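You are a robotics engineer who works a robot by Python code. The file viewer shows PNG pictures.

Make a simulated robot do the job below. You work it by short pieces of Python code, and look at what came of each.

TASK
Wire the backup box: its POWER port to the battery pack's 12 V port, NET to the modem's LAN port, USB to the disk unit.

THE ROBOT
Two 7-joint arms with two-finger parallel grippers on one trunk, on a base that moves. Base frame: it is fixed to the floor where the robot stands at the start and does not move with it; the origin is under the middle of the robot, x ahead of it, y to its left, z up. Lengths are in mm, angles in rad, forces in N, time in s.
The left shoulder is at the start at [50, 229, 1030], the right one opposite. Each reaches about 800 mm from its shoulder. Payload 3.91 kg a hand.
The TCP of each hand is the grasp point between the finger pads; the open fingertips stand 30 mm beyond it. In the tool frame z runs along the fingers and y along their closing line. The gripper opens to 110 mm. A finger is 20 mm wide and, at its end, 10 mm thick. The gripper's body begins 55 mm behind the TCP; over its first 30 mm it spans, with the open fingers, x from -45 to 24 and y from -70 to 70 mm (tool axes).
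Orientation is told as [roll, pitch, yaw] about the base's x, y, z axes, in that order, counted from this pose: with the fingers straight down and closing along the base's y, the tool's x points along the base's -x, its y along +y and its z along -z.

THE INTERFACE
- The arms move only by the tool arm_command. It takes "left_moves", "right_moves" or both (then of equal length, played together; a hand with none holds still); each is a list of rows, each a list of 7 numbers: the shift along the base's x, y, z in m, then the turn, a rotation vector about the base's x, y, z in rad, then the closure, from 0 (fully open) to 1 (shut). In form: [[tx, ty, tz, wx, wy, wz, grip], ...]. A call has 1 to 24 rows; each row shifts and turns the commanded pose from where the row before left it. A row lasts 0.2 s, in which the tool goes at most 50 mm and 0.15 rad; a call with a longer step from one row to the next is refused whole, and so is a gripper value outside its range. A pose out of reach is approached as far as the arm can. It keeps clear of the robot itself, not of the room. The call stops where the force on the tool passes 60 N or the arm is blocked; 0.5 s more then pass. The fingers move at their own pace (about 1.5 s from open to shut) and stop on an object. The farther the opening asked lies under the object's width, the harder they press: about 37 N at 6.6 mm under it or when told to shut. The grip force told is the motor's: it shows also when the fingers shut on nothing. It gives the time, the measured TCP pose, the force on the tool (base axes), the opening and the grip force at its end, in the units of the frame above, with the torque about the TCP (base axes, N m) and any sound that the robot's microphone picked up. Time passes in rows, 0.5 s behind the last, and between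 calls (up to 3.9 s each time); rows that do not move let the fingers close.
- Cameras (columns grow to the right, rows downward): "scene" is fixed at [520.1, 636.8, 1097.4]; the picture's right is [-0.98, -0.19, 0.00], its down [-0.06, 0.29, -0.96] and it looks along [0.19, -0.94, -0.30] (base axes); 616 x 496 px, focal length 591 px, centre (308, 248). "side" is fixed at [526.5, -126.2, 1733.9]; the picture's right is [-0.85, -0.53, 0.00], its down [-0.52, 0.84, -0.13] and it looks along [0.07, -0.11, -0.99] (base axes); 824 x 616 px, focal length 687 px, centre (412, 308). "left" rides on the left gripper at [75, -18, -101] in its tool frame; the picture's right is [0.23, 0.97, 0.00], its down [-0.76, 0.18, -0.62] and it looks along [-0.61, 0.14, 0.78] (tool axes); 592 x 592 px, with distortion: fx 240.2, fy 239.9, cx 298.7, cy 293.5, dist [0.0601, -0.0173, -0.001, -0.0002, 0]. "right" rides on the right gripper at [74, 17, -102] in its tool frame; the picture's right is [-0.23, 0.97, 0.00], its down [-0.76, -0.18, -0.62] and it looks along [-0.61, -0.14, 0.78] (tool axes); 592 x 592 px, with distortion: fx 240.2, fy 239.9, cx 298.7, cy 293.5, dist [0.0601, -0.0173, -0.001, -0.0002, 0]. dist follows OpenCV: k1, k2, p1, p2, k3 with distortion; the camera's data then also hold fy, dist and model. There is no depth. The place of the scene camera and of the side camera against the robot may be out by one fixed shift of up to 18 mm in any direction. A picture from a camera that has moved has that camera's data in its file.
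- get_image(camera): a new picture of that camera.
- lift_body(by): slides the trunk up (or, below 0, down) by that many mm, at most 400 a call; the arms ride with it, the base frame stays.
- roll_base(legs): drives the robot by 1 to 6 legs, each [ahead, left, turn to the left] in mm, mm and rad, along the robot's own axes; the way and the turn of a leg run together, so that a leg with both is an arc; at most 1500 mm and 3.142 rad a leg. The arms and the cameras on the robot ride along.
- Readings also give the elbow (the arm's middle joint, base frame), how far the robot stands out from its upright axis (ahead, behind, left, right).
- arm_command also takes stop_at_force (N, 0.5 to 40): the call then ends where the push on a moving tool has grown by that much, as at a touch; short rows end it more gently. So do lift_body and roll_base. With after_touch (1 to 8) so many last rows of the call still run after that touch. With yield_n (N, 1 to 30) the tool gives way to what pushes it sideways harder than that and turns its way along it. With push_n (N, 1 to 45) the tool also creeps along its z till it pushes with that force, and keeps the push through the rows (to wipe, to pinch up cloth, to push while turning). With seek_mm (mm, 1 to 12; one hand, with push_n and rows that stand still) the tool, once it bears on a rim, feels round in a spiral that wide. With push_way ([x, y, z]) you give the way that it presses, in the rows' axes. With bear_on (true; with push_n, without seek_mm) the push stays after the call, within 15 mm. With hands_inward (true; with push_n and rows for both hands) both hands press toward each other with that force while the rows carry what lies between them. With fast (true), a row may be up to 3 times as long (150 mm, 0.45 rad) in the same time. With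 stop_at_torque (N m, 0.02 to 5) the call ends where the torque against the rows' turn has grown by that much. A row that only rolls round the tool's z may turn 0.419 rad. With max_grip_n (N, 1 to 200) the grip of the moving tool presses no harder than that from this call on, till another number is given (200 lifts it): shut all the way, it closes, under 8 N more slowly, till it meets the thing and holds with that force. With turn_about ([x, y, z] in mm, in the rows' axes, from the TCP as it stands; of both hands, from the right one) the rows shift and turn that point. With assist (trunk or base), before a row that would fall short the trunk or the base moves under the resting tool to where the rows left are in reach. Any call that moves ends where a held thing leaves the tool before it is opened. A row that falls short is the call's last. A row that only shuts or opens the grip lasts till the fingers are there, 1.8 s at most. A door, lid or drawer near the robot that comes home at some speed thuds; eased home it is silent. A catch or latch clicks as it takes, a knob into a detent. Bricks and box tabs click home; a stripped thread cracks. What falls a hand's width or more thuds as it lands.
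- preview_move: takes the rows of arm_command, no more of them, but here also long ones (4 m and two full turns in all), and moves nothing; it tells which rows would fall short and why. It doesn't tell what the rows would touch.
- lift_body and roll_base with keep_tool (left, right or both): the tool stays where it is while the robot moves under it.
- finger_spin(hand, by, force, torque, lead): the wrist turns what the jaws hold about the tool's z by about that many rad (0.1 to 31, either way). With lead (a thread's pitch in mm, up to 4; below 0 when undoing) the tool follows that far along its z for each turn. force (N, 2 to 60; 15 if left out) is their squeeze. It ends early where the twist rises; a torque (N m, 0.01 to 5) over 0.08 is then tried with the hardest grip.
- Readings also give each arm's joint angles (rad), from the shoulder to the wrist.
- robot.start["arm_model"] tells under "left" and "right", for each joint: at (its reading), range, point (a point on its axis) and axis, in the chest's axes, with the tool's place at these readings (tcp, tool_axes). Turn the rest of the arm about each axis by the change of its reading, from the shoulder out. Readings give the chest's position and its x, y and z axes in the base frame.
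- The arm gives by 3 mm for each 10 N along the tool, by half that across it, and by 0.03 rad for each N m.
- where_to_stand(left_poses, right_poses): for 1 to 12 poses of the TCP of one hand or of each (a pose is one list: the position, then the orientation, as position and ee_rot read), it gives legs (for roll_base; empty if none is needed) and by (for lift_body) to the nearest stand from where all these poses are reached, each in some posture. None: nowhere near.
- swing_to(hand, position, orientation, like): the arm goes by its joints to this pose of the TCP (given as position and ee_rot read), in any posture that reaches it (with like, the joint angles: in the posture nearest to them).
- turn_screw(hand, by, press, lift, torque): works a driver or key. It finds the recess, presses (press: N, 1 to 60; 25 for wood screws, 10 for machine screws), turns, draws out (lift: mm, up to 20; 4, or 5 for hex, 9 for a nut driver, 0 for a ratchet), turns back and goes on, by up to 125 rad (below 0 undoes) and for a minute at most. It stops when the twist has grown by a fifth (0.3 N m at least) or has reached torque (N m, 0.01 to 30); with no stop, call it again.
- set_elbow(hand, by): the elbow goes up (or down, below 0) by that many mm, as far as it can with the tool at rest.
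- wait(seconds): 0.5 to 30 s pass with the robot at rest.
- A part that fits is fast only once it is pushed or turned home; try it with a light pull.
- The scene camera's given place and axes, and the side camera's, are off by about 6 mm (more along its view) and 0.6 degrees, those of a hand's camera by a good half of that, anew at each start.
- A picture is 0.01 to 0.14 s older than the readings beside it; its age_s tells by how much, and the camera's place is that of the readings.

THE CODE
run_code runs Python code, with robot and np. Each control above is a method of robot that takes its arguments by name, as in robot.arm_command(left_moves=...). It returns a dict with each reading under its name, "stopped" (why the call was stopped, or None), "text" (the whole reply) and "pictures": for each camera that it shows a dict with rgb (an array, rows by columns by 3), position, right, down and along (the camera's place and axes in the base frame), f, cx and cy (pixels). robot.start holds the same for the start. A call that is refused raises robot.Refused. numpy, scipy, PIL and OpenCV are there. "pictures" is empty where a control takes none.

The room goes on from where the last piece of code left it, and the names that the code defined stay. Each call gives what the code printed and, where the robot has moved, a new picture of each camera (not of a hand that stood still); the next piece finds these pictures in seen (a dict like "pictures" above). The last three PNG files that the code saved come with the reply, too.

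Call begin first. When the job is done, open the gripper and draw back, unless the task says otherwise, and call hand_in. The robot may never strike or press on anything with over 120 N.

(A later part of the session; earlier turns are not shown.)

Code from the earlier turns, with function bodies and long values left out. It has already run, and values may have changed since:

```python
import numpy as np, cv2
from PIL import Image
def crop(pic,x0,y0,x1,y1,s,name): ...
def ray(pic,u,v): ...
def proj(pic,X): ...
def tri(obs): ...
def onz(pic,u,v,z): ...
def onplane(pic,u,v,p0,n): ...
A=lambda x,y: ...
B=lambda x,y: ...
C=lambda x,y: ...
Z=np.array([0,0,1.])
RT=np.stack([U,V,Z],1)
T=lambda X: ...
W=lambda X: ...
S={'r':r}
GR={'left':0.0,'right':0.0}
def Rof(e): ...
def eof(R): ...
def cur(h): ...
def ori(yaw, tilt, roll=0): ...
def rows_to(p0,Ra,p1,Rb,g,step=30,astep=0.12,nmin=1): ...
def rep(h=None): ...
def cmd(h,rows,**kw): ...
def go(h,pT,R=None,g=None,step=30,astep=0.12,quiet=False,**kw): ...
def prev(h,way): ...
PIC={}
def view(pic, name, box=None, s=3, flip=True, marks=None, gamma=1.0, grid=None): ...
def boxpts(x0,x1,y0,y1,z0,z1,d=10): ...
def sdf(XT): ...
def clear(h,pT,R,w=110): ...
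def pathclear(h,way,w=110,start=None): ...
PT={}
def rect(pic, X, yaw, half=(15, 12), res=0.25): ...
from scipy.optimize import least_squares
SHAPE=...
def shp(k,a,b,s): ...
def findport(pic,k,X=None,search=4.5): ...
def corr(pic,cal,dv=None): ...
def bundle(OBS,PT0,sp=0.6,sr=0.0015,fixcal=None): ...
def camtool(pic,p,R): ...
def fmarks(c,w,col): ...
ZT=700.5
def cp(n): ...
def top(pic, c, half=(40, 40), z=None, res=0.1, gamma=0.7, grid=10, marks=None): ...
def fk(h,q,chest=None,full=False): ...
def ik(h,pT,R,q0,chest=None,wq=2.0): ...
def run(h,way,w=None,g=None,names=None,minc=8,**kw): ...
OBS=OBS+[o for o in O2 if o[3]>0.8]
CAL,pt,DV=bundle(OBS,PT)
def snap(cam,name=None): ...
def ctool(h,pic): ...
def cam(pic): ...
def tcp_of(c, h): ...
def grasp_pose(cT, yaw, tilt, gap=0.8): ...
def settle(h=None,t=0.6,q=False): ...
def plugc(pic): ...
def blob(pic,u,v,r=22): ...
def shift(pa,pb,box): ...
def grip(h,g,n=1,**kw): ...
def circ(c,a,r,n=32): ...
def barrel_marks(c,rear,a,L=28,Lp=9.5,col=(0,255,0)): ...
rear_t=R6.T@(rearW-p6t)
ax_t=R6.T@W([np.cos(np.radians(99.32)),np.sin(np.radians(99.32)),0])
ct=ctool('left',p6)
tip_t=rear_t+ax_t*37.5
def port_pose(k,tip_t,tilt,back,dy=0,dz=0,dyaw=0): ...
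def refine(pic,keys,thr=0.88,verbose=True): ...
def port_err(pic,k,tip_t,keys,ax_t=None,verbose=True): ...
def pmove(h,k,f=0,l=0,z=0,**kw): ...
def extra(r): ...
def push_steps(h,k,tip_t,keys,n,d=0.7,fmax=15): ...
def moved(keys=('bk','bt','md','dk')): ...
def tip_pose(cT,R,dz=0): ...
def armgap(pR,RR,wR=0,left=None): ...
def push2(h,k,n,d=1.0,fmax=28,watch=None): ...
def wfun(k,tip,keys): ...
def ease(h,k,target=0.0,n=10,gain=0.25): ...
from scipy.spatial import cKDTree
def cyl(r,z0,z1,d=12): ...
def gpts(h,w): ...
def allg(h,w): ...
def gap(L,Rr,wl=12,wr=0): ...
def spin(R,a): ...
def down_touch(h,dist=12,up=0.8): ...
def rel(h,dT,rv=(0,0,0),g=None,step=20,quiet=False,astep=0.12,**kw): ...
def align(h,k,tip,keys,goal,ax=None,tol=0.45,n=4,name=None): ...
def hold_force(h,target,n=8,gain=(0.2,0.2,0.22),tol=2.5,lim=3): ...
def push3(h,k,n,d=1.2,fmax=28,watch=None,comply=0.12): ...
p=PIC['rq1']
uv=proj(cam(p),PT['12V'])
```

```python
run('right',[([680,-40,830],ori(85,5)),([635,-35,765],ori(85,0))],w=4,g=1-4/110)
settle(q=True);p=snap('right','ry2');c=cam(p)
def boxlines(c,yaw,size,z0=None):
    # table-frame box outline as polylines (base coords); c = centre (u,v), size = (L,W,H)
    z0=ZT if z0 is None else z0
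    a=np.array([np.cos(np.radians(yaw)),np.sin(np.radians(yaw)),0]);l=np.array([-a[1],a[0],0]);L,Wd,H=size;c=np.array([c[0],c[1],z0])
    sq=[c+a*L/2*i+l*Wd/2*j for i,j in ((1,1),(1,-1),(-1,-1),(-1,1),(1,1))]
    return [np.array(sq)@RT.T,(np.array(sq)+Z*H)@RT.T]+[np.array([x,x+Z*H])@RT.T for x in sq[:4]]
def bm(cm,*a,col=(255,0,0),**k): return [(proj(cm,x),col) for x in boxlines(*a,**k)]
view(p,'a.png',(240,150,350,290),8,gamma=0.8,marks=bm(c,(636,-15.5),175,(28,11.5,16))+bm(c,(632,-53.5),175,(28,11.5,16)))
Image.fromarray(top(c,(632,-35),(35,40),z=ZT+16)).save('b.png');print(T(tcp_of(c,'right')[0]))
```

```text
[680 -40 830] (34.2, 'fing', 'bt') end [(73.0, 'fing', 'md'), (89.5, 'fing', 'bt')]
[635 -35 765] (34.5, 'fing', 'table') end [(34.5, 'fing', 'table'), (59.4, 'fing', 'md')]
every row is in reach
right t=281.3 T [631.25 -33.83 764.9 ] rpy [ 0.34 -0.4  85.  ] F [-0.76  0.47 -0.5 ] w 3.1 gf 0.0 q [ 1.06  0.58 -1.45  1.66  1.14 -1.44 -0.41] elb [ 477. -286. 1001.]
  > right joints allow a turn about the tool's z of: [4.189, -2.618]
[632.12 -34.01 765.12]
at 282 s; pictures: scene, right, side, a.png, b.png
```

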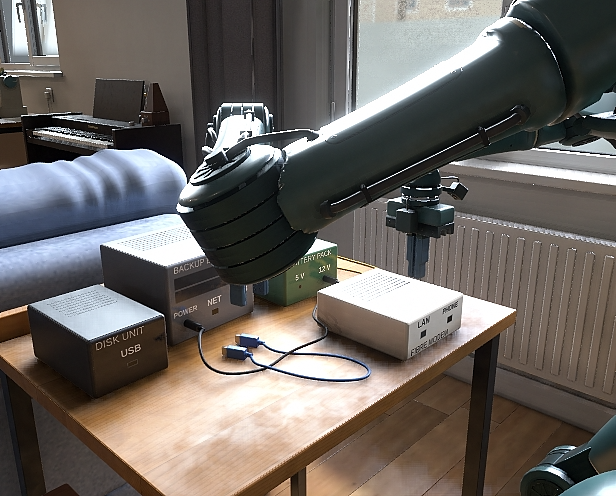

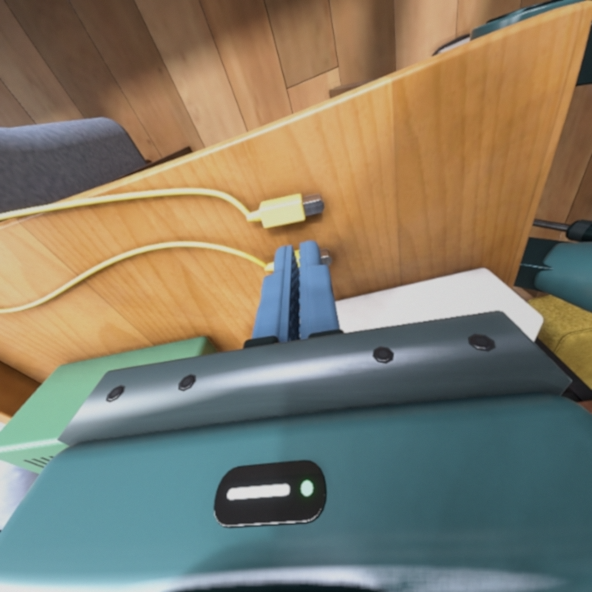

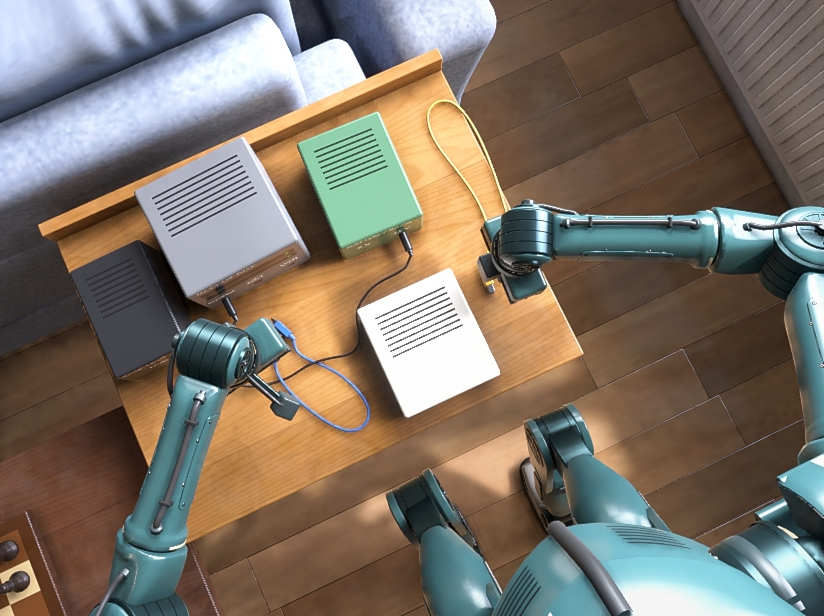

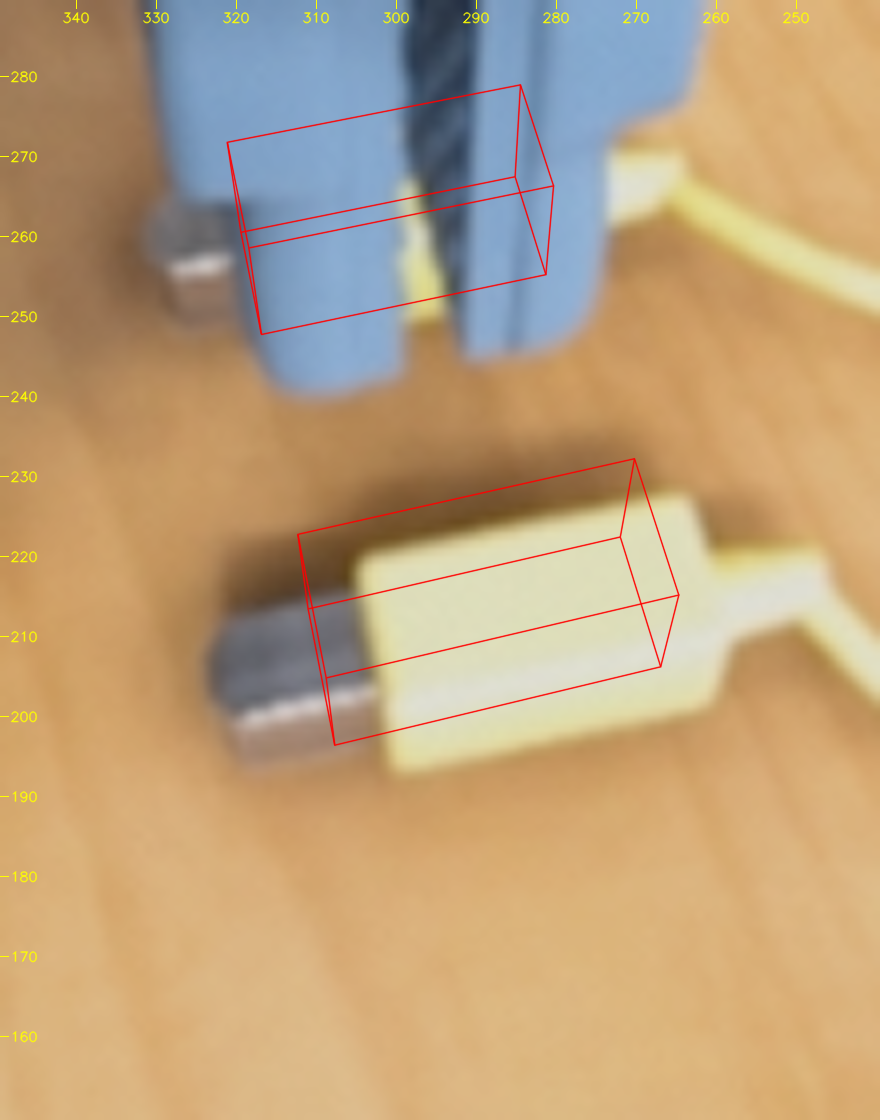

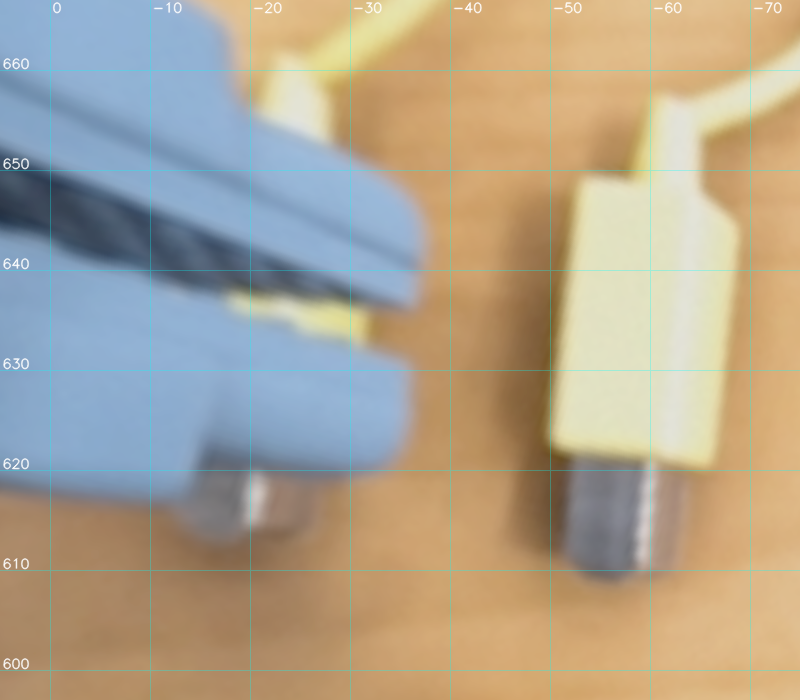

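```python
go('right',[637,-35,740],ori(85,0),step=5);down_touch('right',dist=14,up=11.5);settle('right');snap('right','ry3')
def sweep(h,dirT,pts):
    rows=[];prevp=(0,0);d=np.array(dirT,float)
    for s_,z_ in pts:
        dp=W(d*(s_-prevp[0])+Z*(z_-prevp[1]))/1000;rows.append(list(map(float,dp))+[0,0,0,GR[h]]);prevp=(s_,z_)
    cmd(h,rows);rep(h)
d85=[np.cos(np.radians(85)),np.sin(np.radians(85)),0]
sweep('right',d85,[(2,0),(4,0),(6,1.4),(8,2.6),(10,3.4),(12,4),(14,4.3),(16,4.3),(18,4.2),(19.5,4)])
snap('right','ry4')
rel('right',[0,-8,45],step=10,quiet=True);rel('right',[0,25,15],step=15,quiet=True);settle('right');p=snap('right','ry5')
Image.fromarray(np.hstack([view(PIC[n],None,(240,140,350,290),5,gamma=0.8) for n in ('ry3','ry4','ry5')])).save('a.png')
```

```text
right t=283.7 T [638.65 -32.27 740.4 ] rpy [-0.23  0.4  85.06] F [-0.16  0.25  0.8 ] w 3.1 gf 0.0 q [ 1.03  0.55 -1.47  1.59  1.1  -1.4  -0.43] elb [ 476. -279.  992.]
  > right joints allow a turn about the tool's z of: [4.189, -2.618]
touch z 730.0 True
right t=287.3 T [638.65 -34.16 740.8 ] rpy [-0.34  0.4  85.06] F [ 0.23  0.38 -0.6 ] w 3.6 gf 0.1 q [ 1.03  0.55 -1.47  1.59  1.1  -1.4  -0.43] elb [ 476. -279.  992.]
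right t=289.6 T [638.5  -15.62 746.5 ] rpy [-0.23  0.4  85.06] F [-1.06 -1.13  2.9 ] w 3.0 gf 0.8 q [ 1.03  0.5  -1.46  1.57  1.09 -1.43 -0.41] elb [ 481. -265.  988.]
  > right joints allow a turn about the tool's z of: [4.189, -2.618]
right t=292.5 T [639.85   3.73 807.2 ] rpy [-0.34  0.4  85.06] F [0.21 0.6  0.2 ] w 3.0 gf 0.0 q [ 1.12  0.48 -1.41  1.66  1.16 -1.56 -0.35] elb [ 496. -260. 1011.]
at 292 s; pictures: scene, right, side, a.png
```

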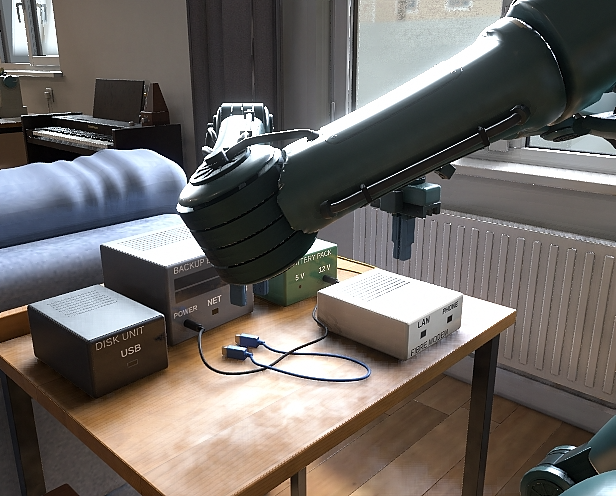

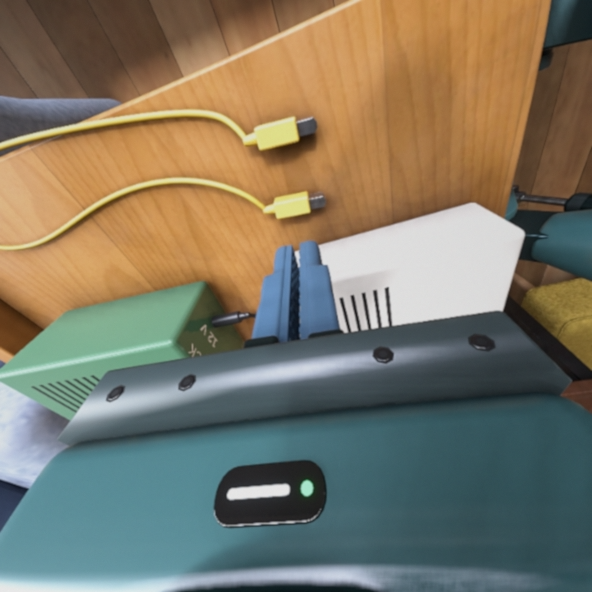

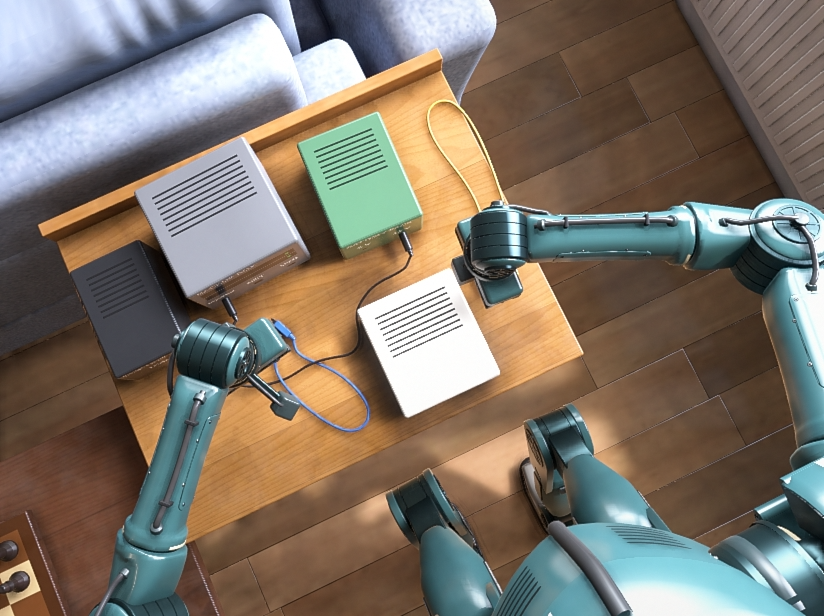

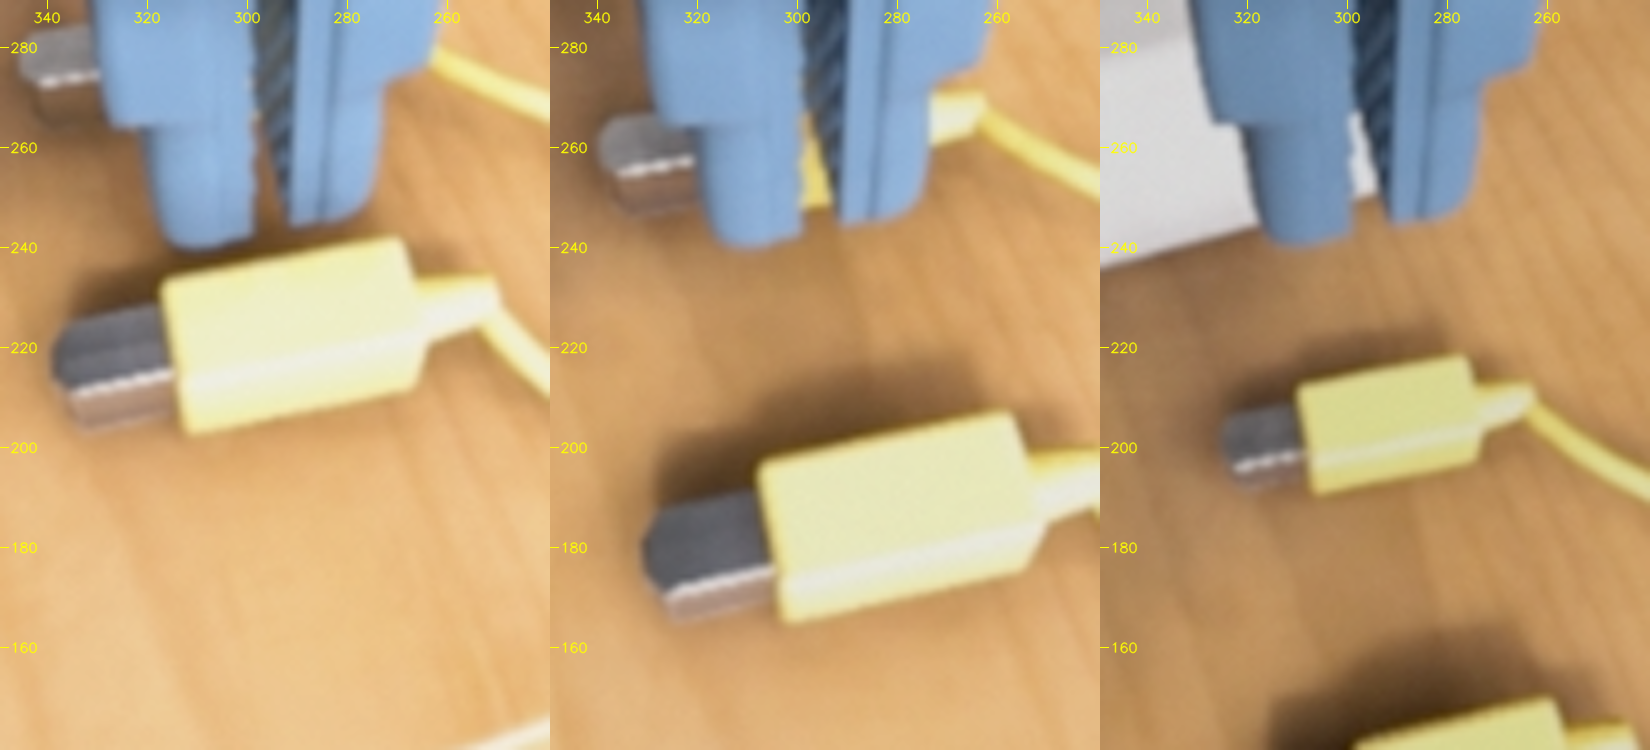

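```python
Image.fromarray(np.hstack([top(cam(PIC[n]),(635,-35),(35,45),z=ZT+16,res=0.15) for n in ('ry3','ry4','ry5')])).save('b.png')
```

```text
at 292 s; pictures: b.png
```

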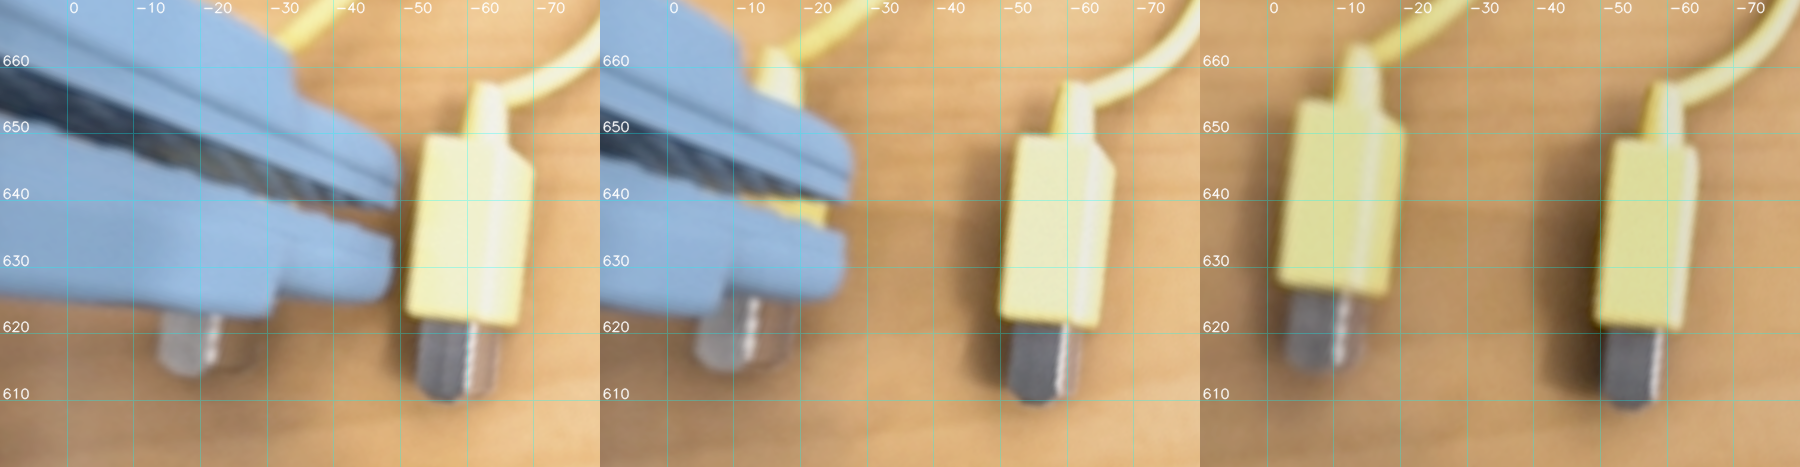

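```python
q=np.array(S['r']['right_joint angles'])
for pT,R in [([641,-8,742],ori(-5,0)),([540,-20,750],ori(-5,0)),([540,-50,725],ori(-5,0,55))]:
    q,e=ik('right',pT,R,q);print(q,e,clear('right',pT,R,12))
run('right',[([641,-10,800],ori(-5,0)),([641,-6,765],ori(-5,0))],w=28,g=1-28/110)
settle(q=True);p=snap('right','ry6');c=cam(p);print(T(tcp_of(c,'right')[0]))
Image.fromarray(top(c,(635,-25),(35,45),z=ZT+16)).save('b.png')
```

```text
[ 1.04  0.48 -1.47  1.54  1.1  -1.41  1.16] 0.0 [(11.5, 'fing', 'table'), (22.7, 'fing', 'md'), (32.0, 'body', 'md')]
[ 1.05  0.64 -1.63  1.96  1.04 -1.39  1.46] 0.0 [(19.5, 'fing', 'table'), (36.7, 'fing', 'md'), (40.0, 'body', 'md')]
[ 0.24  0.92 -0.86  1.76  1.81 -0.77  0.18] 0.0 [(-5.8, 'fing', 'table'), (47.9, 'body', 'table'), (55.1, 'fing', 'md')]
[641 -10 800] (18.2, 'fing', 'md') end [(23.4, 'fing', 'md'), (69.5, 'fing', 'table')]
[641  -6 765] (12.8, 'fing', 'md') end [(12.8, 'fing', 'md'), (34.5, 'fing', 'table')]
every row is in reach
right t=296.4 T [641.71  -6.42 765.9 ] rpy [-0.17  0.06 -4.78] F [ 0.3   0.66 -0.1 ] w 27.8 gf 0.1 q [ 0.93  0.46 -1.25  1.58  1.   -1.58  1.11] elb [ 471. -254.  963.]
  > right joints allow a turn about the tool's z of: [2.618, -4.189]
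[641.75  -5.5  765.41]
at 297 s; pictures: scene, right, side, b.png
```

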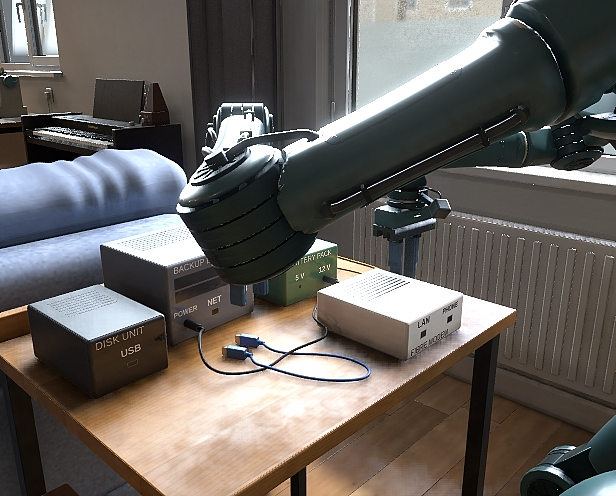

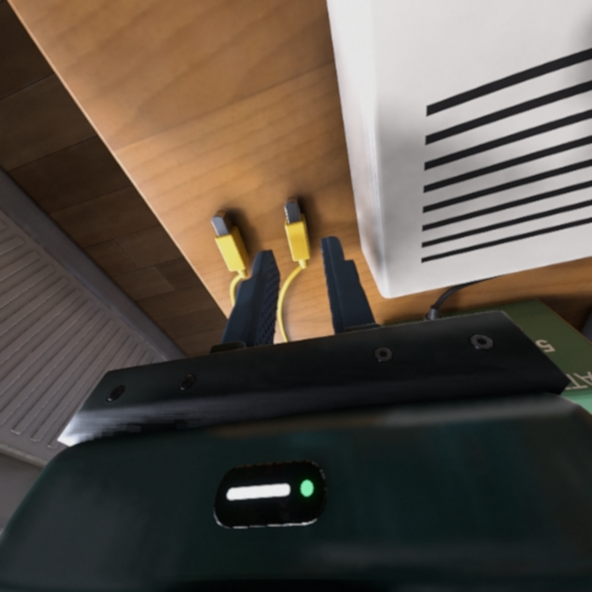

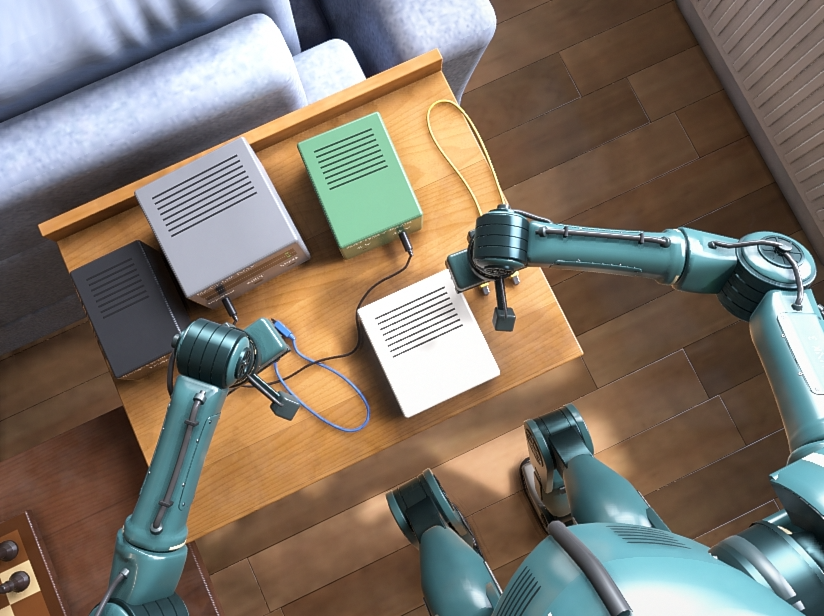

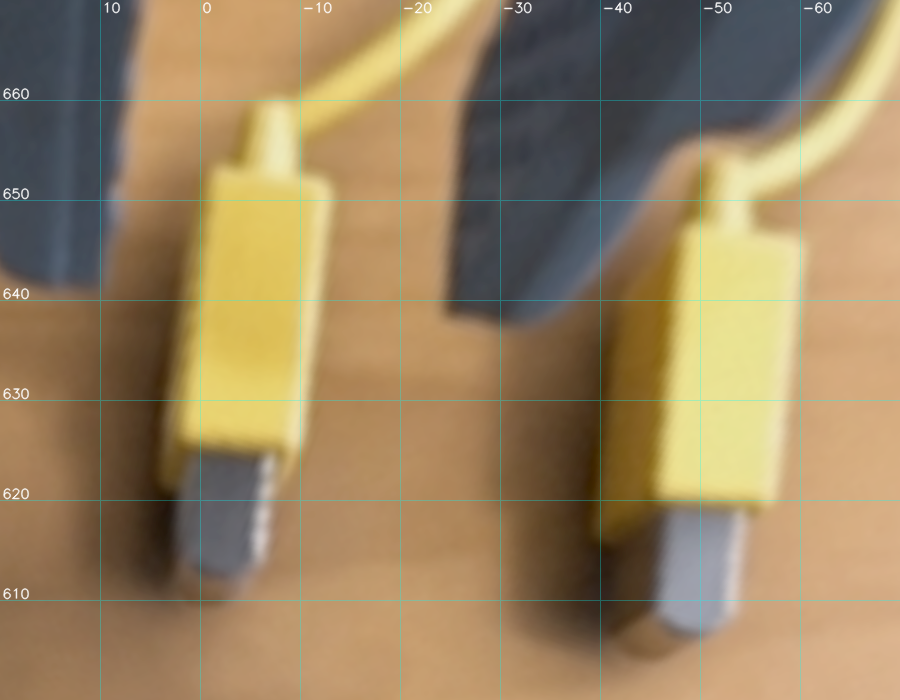

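```python
go('right',[641,-5.5,740.5],ori(-7,0),step=5);settle('right',q=True)
dz=740.5-cur('right')[0][2]
if abs(dz)>0.8: rel('right',[0,0,dz],quiet=True)
grip('right',1-16/110);grip('right',1.0,max_grip_n=35);zg=cur('right')[0][2]-730.2;print('tip height',zg)
snap('right','ry7')
rel('right',[0,0,10],step=5,quiet=True)
go('right',[545,-12,750],ori(-3,0),step=12)
piv_t=np.array([0,-5.75,30+zg])
def piv_pose(PT_,R,piv): return np.array(PT_,float)-T(R@piv),R
way=[piv_pose([545,-18,ZT+10],ori(-3,0,a),piv_t) for a in (18,36,55)]
run('right',way,step=8,astep=0.08);settle('right');snap('right','ry8')
Image.fromarray(np.hstack([view(PIC[n],None,(250,170,350,290),7,gamma=0.7) for n in ('ry7','ry8')])).save('a.png')
```

```text
right t=298.7 T [640.88  -5.29 740.5 ] rpy [ 0.17 -0.29 -7.13] F [-0.14  0.03  0.6 ] w 27.8 gf 0.1 q [ 0.89  0.44 -1.26  1.54  0.96 -1.53  1.13] elb [ 466. -249.  955.]
  > right joints allow a turn about the tool's z of: [2.443, -4.189]
right t=299.8 T [640.75  -5.25 740.4 ] rpy [ 0.06 -0.29 -7.13] F [0.38 0.71 0.1 ] w 16.0 gf 0.1 q [ 0.89  0.44 -1.26  1.54  0.96 -1.53  1.13] elb [ 466. -249.  955.]
  > right joints allow a turn about the tool's z of: [2.443, -4.189]
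right t=300.4 T [640.75  -5.25 740.4 ] rpy [ 0.06 -0.29 -7.13] F [-0.07  0.31 -0.1 ] w 11.7 gf 36.9 q [ 0.89  0.44 -1.26  1.54  0.96 -1.53  1.13] elb [ 466. -249.  955.]
  > right joints allow a turn about the tool's z of: [2.443, -4.189]
tip height 10.199999999999932
right t=303.4 T [545.25 -13.4  747.2 ] rpy [ 0.06  0.23 -3.07] F [0.  0.  0.4] w 11.7 gf 36.8 q [ 0.78  0.59 -1.31  1.93  0.9  -1.58  1.29] elb [ 429. -291.  945.]
  > right joints allow a turn about the tool's z of: [2.443, -4.538]
[544.64 -24.94 750.51] (16.2, 'fing', 'table') end [(16.6, 'fing', 'table'), (39.6, 'fing', 'md')]
[544.01 -36.95 746.4 ] (12.3, 'fing', 'table') end [(12.3, 'fing', 'table'), (45.5, 'fing', 'md')]
[543.45 -47.59 738.27] (7.6, 'fing', 'table') end [(7.6, 'fing', 'table'), (53.0, 'fing', 'md')]
every row is in reach
right t=307.2 T [541.4  -46.11 739.6 ] rpy [55.23 -0.11 -2.89] F [-1.12 -0.47 -0.9 ] w 11.7 gf 36.9 q [ 0.35  0.96 -0.97  1.78  1.88 -0.76  0.17] elb [ 315. -377.  956.]
  > right joints allow a turn about the tool's z of: [3.491, -3.142]
right t=307.8 T [541.35 -46.02 739.5 ] rpy [55.23 -0.11 -2.89] F [ 0.19 -0.12 -0.3 ] w 11.7 gf 36.9 q [ 0.35  0.96 -0.97  1.78  1.88 -0.76  0.17] elb [ 315. -377.  956.]
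at 308 s; pictures: scene, right, side, a.png
```

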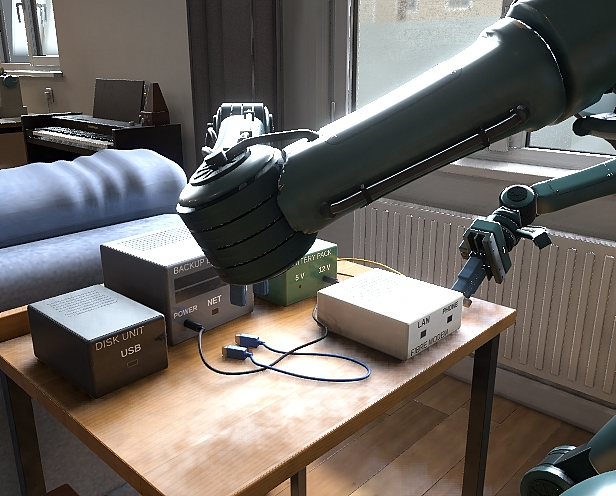

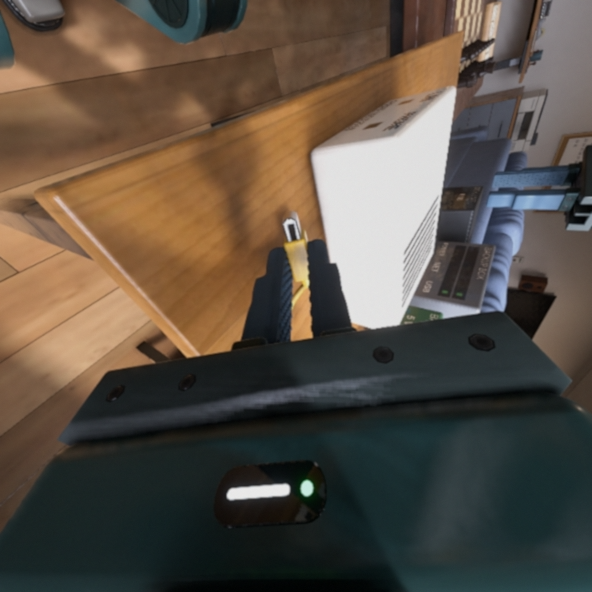

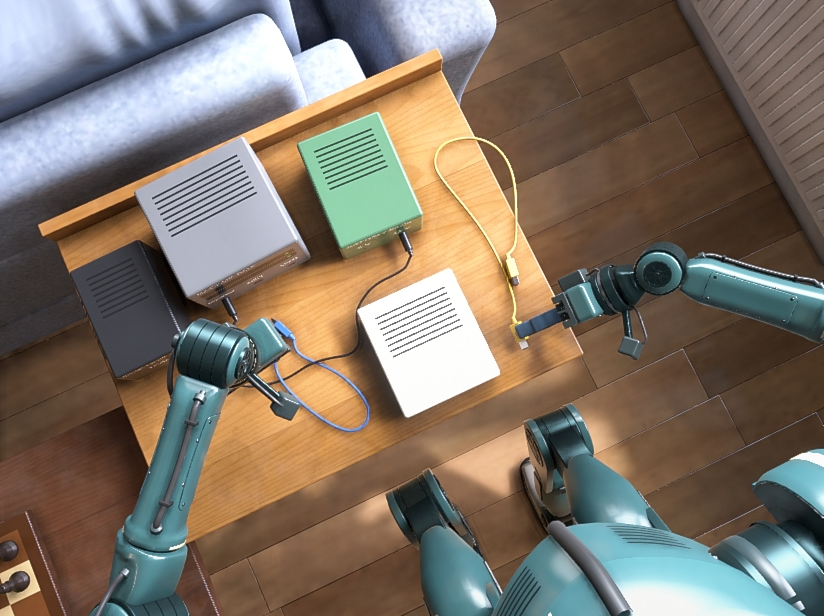

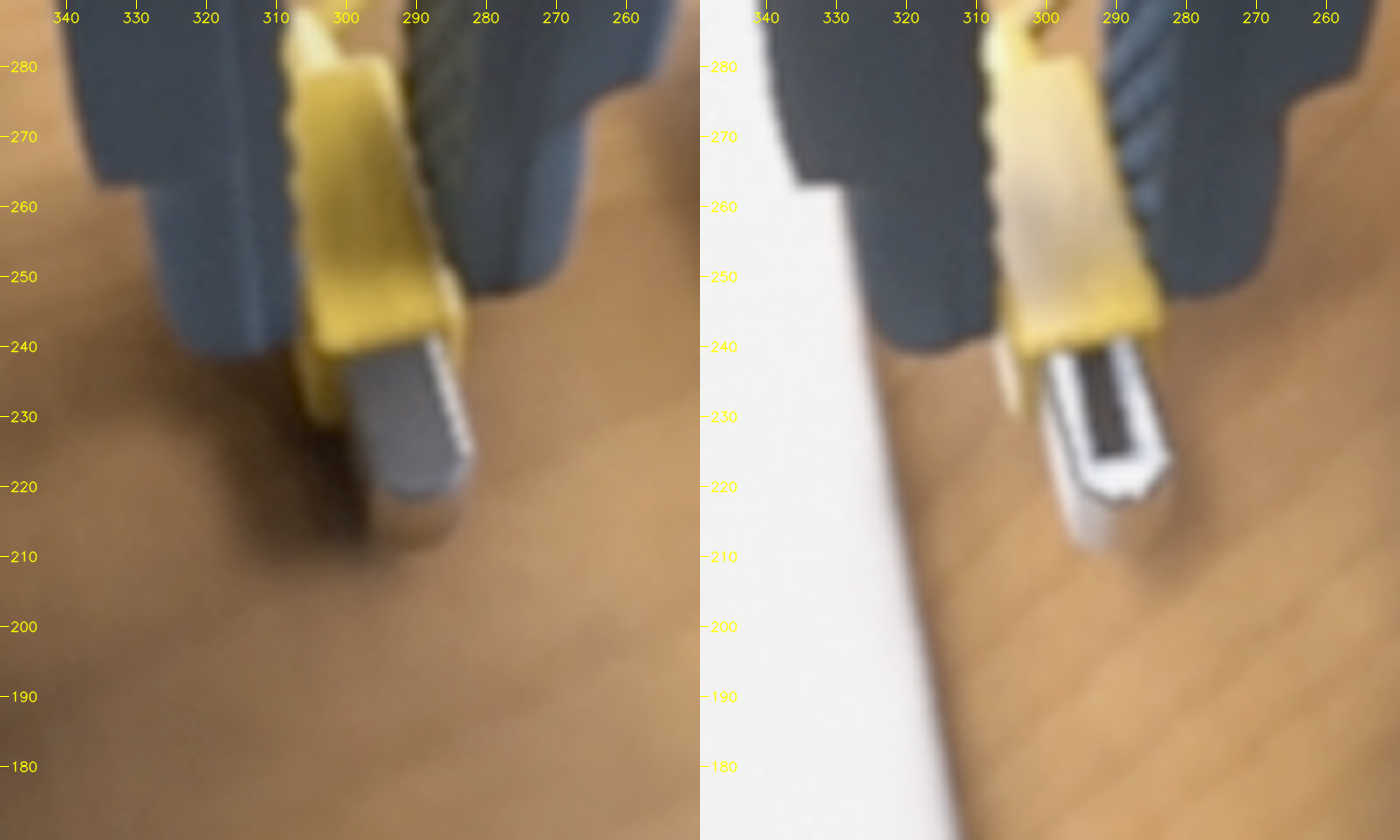

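```python
def lay_flat(h,w0,side,piv):
    rel(h,[0,0,-16],step=1.2,stop_at_force=2.0,quiet=True);p,R=cur(h);print('pivot height at touch %.1f'%((p+R@piv)[2]-ZT),bool(S['r']['stopped']))
    up=T(R[:,1]);up=up*np.sign(up[2])
    g=1-(w0+4.5)/110;GR[h]=g
    dp=W(up*2.0)/1000
    cmd(h,[list(map(float,dp/2))+[0,0,0,g]]*2+[[0,0,0,0,0,0,g]]*4);rep(h)
    a=snap(h)
    back=-T(R[:,2]);hz=np.array([back[0],back[1],0]);hz/=np.linalg.norm(hz)
    rel(h,hz*8+Z*2.5,step=1.5,quiet=True);b=snap(h)
    rel(h,back*14,step=3,quiet=True);c=snap(h)
    rel(h,back*15+Z*25,step=8)
    return a,b,c
ims=lay_flat('right',11.7,1,piv_t)
Image.fromarray(np.hstack([view(x,None,(250,150,350,290),5,gamma=0.7) for x in ims])).save('a.png')
```

```text
pivot height at touch 2.4 True
right t=311.9 T [542.7  -45.18 733.9 ] rpy [55.06 -0.11 -2.89] F [ 0.02 -0.22  0.7 ] w 15.9 gf 0.0 q [ 0.35  0.94 -0.97  1.76  1.87 -0.76  0.16] elb [ 316. -373.  952.]
  > right joints allow a turn about the tool's z of: [3.491, -3.142]
right t=315.9 T [539.19 -74.84 774.9 ] rpy [55.   -0.06 -2.72] F [0.14 0.91 0.5 ] w 15.9 gf 0.0 q [ 0.33  1.08 -0.9   1.87  1.96 -0.8   0.17] elb [ 303. -403.  984.]
  > right joints allow a turn about the tool's z of: [2.967, -3.142]
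at 316 s; pictures: scene, right, side, a.png
```

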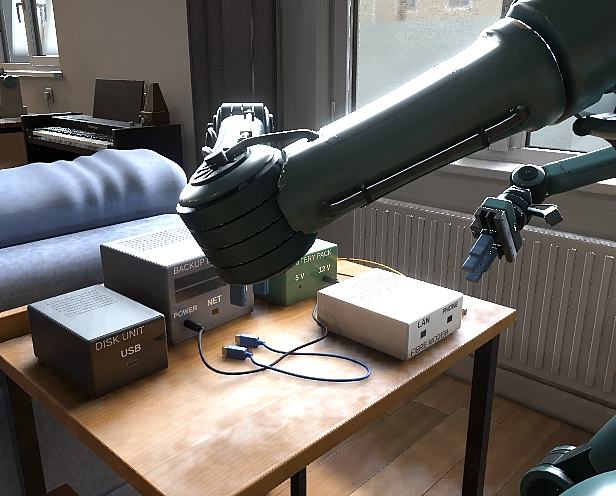

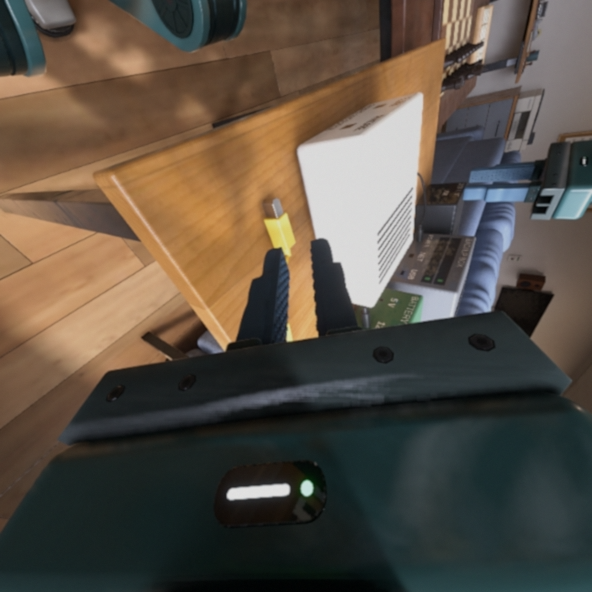

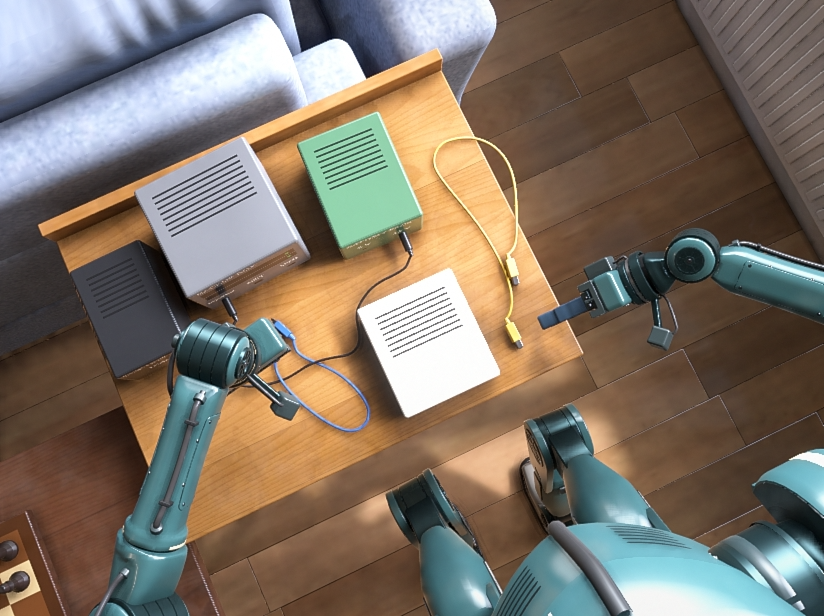

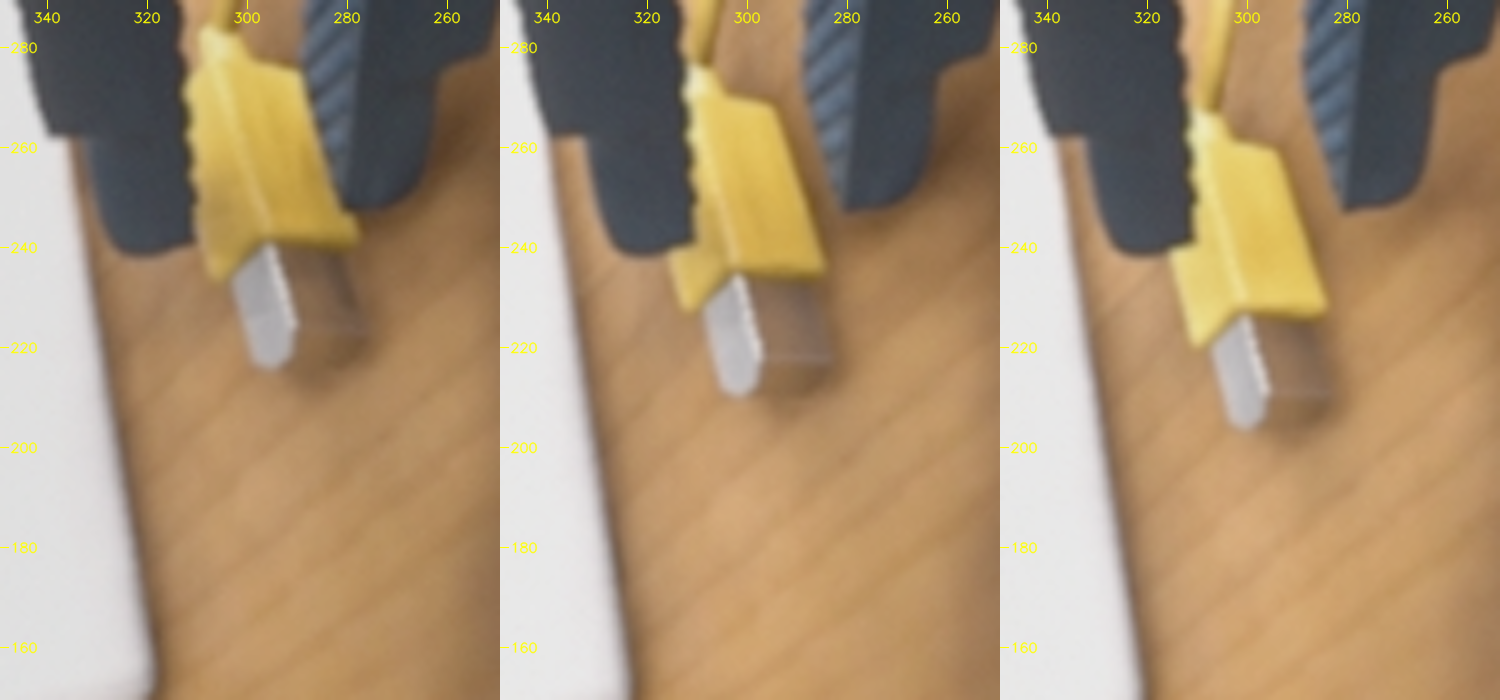

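```python
def pseudo(n,k,uvT,z,cal_pic):
    return (n,k,proj(cal_pic,W([uvT[0],uvT[1],z])),1.0)
EX=[]
for n,c_ in {'ry2':(635.3,-57.1),'ry3':(635.8,-57.9),'ry5':(634.7,-56.3),'ry6':(633.1,-52.8)}.items(): EX.append(pseudo(n,'Y2',c_,ZT+16,cam(PIC[n])))
for n,c_ in {'ry1':(633,-53.2),'ry0':(631,-54.4)}.items(): EX.append(pseudo(n,'Y2',c_,ZT+16,cp(n)))
for n,c_ in {'k9':(531.3,488.3),'k10':(536.7,487.2)}.items(): EX.append(pseudo(n,'K2b',c_,ZT+5.5,cam(PIC[n])))
for n,c_ in {'k8':(565.4,501.6),'k3':(565.6,498.3),'k2':(567,496.6)}.items(): EX.append(pseudo(n,'K2a',c_,ZT+5.5,cam(PIC[n])))
PT0=dict(pt);PT0.update({'Y2':W([635,-54,ZT+16.3]),'K2b':W([534,488,706]),'K2a':W([565,500,706])})
ZP={'Y2':(ZT+16.2,0.5),'K2b':(706,0.4),'K2a':(706,0.4),'POWER':(730.9,0.5),'12V':(730.7,0.5)}
def bundle2(OBS,PT0,sp=0.65,sr=0.0015):
    vs=sorted({o[0] for o in OBS});ks=sorted({o[1] for o in OBS});nv=len(vs);nk=len(ks)
    def un(x): return {'L':x[:6],'R':x[6:12]},{k:x[12+3*i:15+3*i] for i,k in enumerate(ks)},{n:x[12+3*nk+6*i:18+3*nk+6*i] for i,n in enumerate(vs)}
    def res(x):
        cal,pt,dv=un(x);cp_={n:corr(PIC[n],cal['R' if n.startswith('r') else 'L'],dv[n]) for n in vs}
        r=[(proj(cp_[n],pt[k])-uv)/(0.2 if k in SHAPE else 0.6) for n,k,uv,c in OBS]
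        r+=[dv[n]/np.array([sp]*3+[sr]*3) for n in vs]+[cal[c]/np.array([3]*3+[0.007]*3) for c in 'LR']
        r+=[np.array([(pt[k][2]-z)/s for k,(z,s) in ZP.items()])]
        return np.concatenate(r)
    x0=np.concatenate([CAL['L'],CAL['R']]+[PT0[k] for k in ks]+[np.zeros(6*nv)])
    sol=least_squares(res,x0,loss='soft_l1',f_scale=2,x_scale='jac',max_nfev=30)
    cal,pt,dv=un(sol.x)
    for c in 'LR': print(c,'cal',cal[c][:3],np.degrees(cal[c][3:]))
    for k in ks: print(k,T(pt[k]))
    D=np.array([dv[n] for n in vs]);print('view noise',D[:,:3].std(0),D[:,3:].std(0)*1000)
    return cal,pt,dv
CAL2,pt2,DV2=bundle2(OBS+EX,PT0)
```

```text
L cal [1.71 4.79 3.4 ] [-0.47 -0.07 -0.08]
R cal [-0.88  0.76  1.58] [ 0.08  0.24 -0.05]
12V [753.16  72.57 731.18]
5V [756.15 132.53 731.33]
K2a [565.37 500.24 706.02]
K2b [533.11 488.75 705.73]
LAN [504.   147.84 730.61]
NET [777.84 292.86 731.62]
PHONE [502.6   77.5  730.52]
POWER [774.2  347.77 731.58]
USB [781.61 237.92 731.55]
Y2 [635.78 -54.76 716.19]
dUSB [727.93 469.75 731.64]
view noise [0.7  0.9  0.53] [0.73 0.55 1.48]
at 316 s; pictures: none, as the robot has not moved
```

```python
CAL=CAL2;DV=DV2
for k in SHAPE: PT[k]=pt2[k].copy()
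for k,du in (('POWER',2.2),('NET',1.5),('USB',0.8)): PT[k]=PT[k]+W([du,0.2,0])
DEV={'bk':[779.3,293,3.2,168,168,827],'dk':[728,470,0,106,166,782],'bt':[754.6,102.5,-2.85,126,170,790],'md':[503.3,112.7,-1.1,146,166,765]}
def fwd(y): return np.array([np.cos(np.radians(y)),np.sin(np.radians(y)),0])
def lft(y): return np.array([-np.sin(np.radians(y)),np.cos(np.radians(y)),0])
TA=-15;TB=20
def A_pick(sh,yaw,gap_=0.8):
    # sh: plug shoulder centre (u,v). finger's rear corner 2.2 mm ahead of the shoulder
    R=ori(yaw,TA);t=np.radians(abs(TA))
    tipc=np.array([sh[0],sh[1],ZT+gap_+10*np.sin(t)])+fwd(yaw)*(2.2+10*np.cos(t))
    return tipc-T(R[:,2])*30,R
pA,RA=A_pick((0,0),0);sh_tA=RA.T@W(np.array([0,0,ZT+8.15])-pA);print('shoulder in A',sh_tA)
def A_hold(shT,yaw,roll,sh_t): 
    R=ori(yaw,TA,roll);return np.array(shT,float)-T(R@sh_t),R
def B_take(shT,yaw,back=15.5,depth=21):
    R=ori(yaw,TB);return np.array(shT,float)-fwd(yaw)*back-T(R[:,2])*depth,R
H=[545,130,870]
q=np.array([0.9,0.5,-1.3,1.9,0.9,-1.5,1.2])
for w in [([545,-15,800],ori(0,0)),([545,-15,800],ori(90,0)),A_pick((530,-15),175),A_hold([520,0,850],90,0,sh_tA),A_hold([540,60,870],0,0,sh_tA),A_hold(H,0,45,sh_tA),A_hold(H,0,90,sh_tA)]:
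    q,e=ik('right',*w,q);print(np.array(w[0]),q,e,clear('right',*w,8)[:2])
Bp=B_take(H,0);print('B',ik('left',*Bp,np.array(S['r']['left_joint angles'])),gap(Bp,A_hold(H,0,90,sh_tA),wl=30,wr=8))
gl=gpts('left',30);gr=gpts('right',8);Ap=A_hold(H,0,90,sh_tA)
for a in gl:
    for b in gr: print(a,b,round(cKDTree(gl[a]@Bp[1].T+W(Bp[0])).query(gr[b]@Ap[1].T+W(Ap[0]))[0].min(),1),end='; ')
print('LAN',ik('left',*B_take(T(PT['LAN'])-[25,0,0],-1),np.array(S['r']['left_joint angles'])))
```

```text
shoulder in A [12.69  0.   28.47]
[545 -15 800] [ 1.17  0.65 -1.61  2.03  1.16 -1.46  1.4 ] 0.0 [(40.0, 'fing', 'md'), (69.5, 'fing', 'table')]
[545 -15 800] [ 1.29  0.64 -1.75  2.03  1.21 -1.37 -0.13] 0.0 [(43.9, 'fing', 'md'), (69.5, 'fing', 'table')]
[510.45 -13.29 732.87] [ 1.1   0.61 -1.9   2.12  0.64 -1.36 -1.33] 0.0 [(0.8, 'fing', 'table'), (21.0, 'body', 'md')]
[520.    19.62 874.22] [ 1.64  0.33 -1.89  2.04  1.53 -1.53  0.13] 0.0 [(79.6, 'fing', 'md'), (99.0, 'body', 'table')]
[559.62  60.   894.22] [ 1.61  0.36 -1.79  1.76  1.83 -1.42  1.34] 0.0 [(97.6, 'fing', 'md'), (162.1, 'fing', 'table')]
[564.62 112.88 887.12] [ 1.15  0.58 -1.43  1.81  1.84 -0.99  0.89] 0.0 [(89.9, 'fing', 'md'), (106.1, 'body', 'md')]
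[564.62 105.78 870.  ] [ 0.38  0.4  -0.69  1.57  2.09 -1.22  0.06] 0.0 [(35.0, 'body', 'md'), (85.0, 'fing', 'md')]
B (array([ 1.49,  0.37, -1.75,  2.26,  1.05, -1.58,  1.93]), 0.0) 9.6
fing fing 9.6; fing body 57.1; fing cam 101.0; body fing 65.5; body body 34.0; body cam 71.2; cam fing 147.4; cam body 135.5; cam cam 139.9; LAN (array([ 0.83,  0.46, -1.76,  2.22,  0.4 , -1.67,  1.79]), 0.0)
at 316 s; pictures: none, as the robot has not moved
```

```python
pA,RA=A_pick((530,-14),175)
run('right',[([540,-50,820],ori(0,0,20)),([530,-20,820],ori(60,0)),([520,-15,820],ori(130,-5)),(pA+[0,0,60],RA),(pA+[0,0,25],RA)],w=26,g=1-26/110)
settle(q=True);p=snap('right','ry9');c=cam(p);print(T(tcp_of(c,'right')[0]))
Image.fromarray(top(c,(540,-15),(40,35),z=ZT+16.3)).save('b.png')
```

```text
[540 -50 820] (38.3, 'fing', 'table') end [(66.6, 'fing', 'md'), (83.4, 'fing', 'table')]
[530 -20 820] (46.6, 'fing', 'md') end [(46.6, 'fing', 'md'), (89.5, 'fing', 'table')]
[520 -15 820] (41.5, 'fing', 'md') end [(41.5, 'fing', 'md'), (88.7, 'fing', 'table')]
[510.45 -12.29 792.87] (28.7, 'fing', 'md') end [(28.7, 'fing', 'md'), (60.8, 'fing', 'table')]
[510.45 -12.29 757.87] (22.1, 'fing', 'md') end [(22.1, 'fing', 'md'), (25.8, 'fing', 'table')]
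every row is in reach
right t=325.2 T [511.91 -11.   759.6 ] rpy [  0.29  14.67 174.67] F [-0.26  0.42 -0.2 ] w 25.6 gf 0.1 q [ 1.14  0.61 -1.86  2.17  0.71 -1.42 -1.33] elb [ 476. -301. 1015.]
  > right joints allow a turn about the tool's z of: [5.411, -2.269]
[512.11 -11.53 758.99]
at 326 s; pictures: scene, right, side, b.png
```

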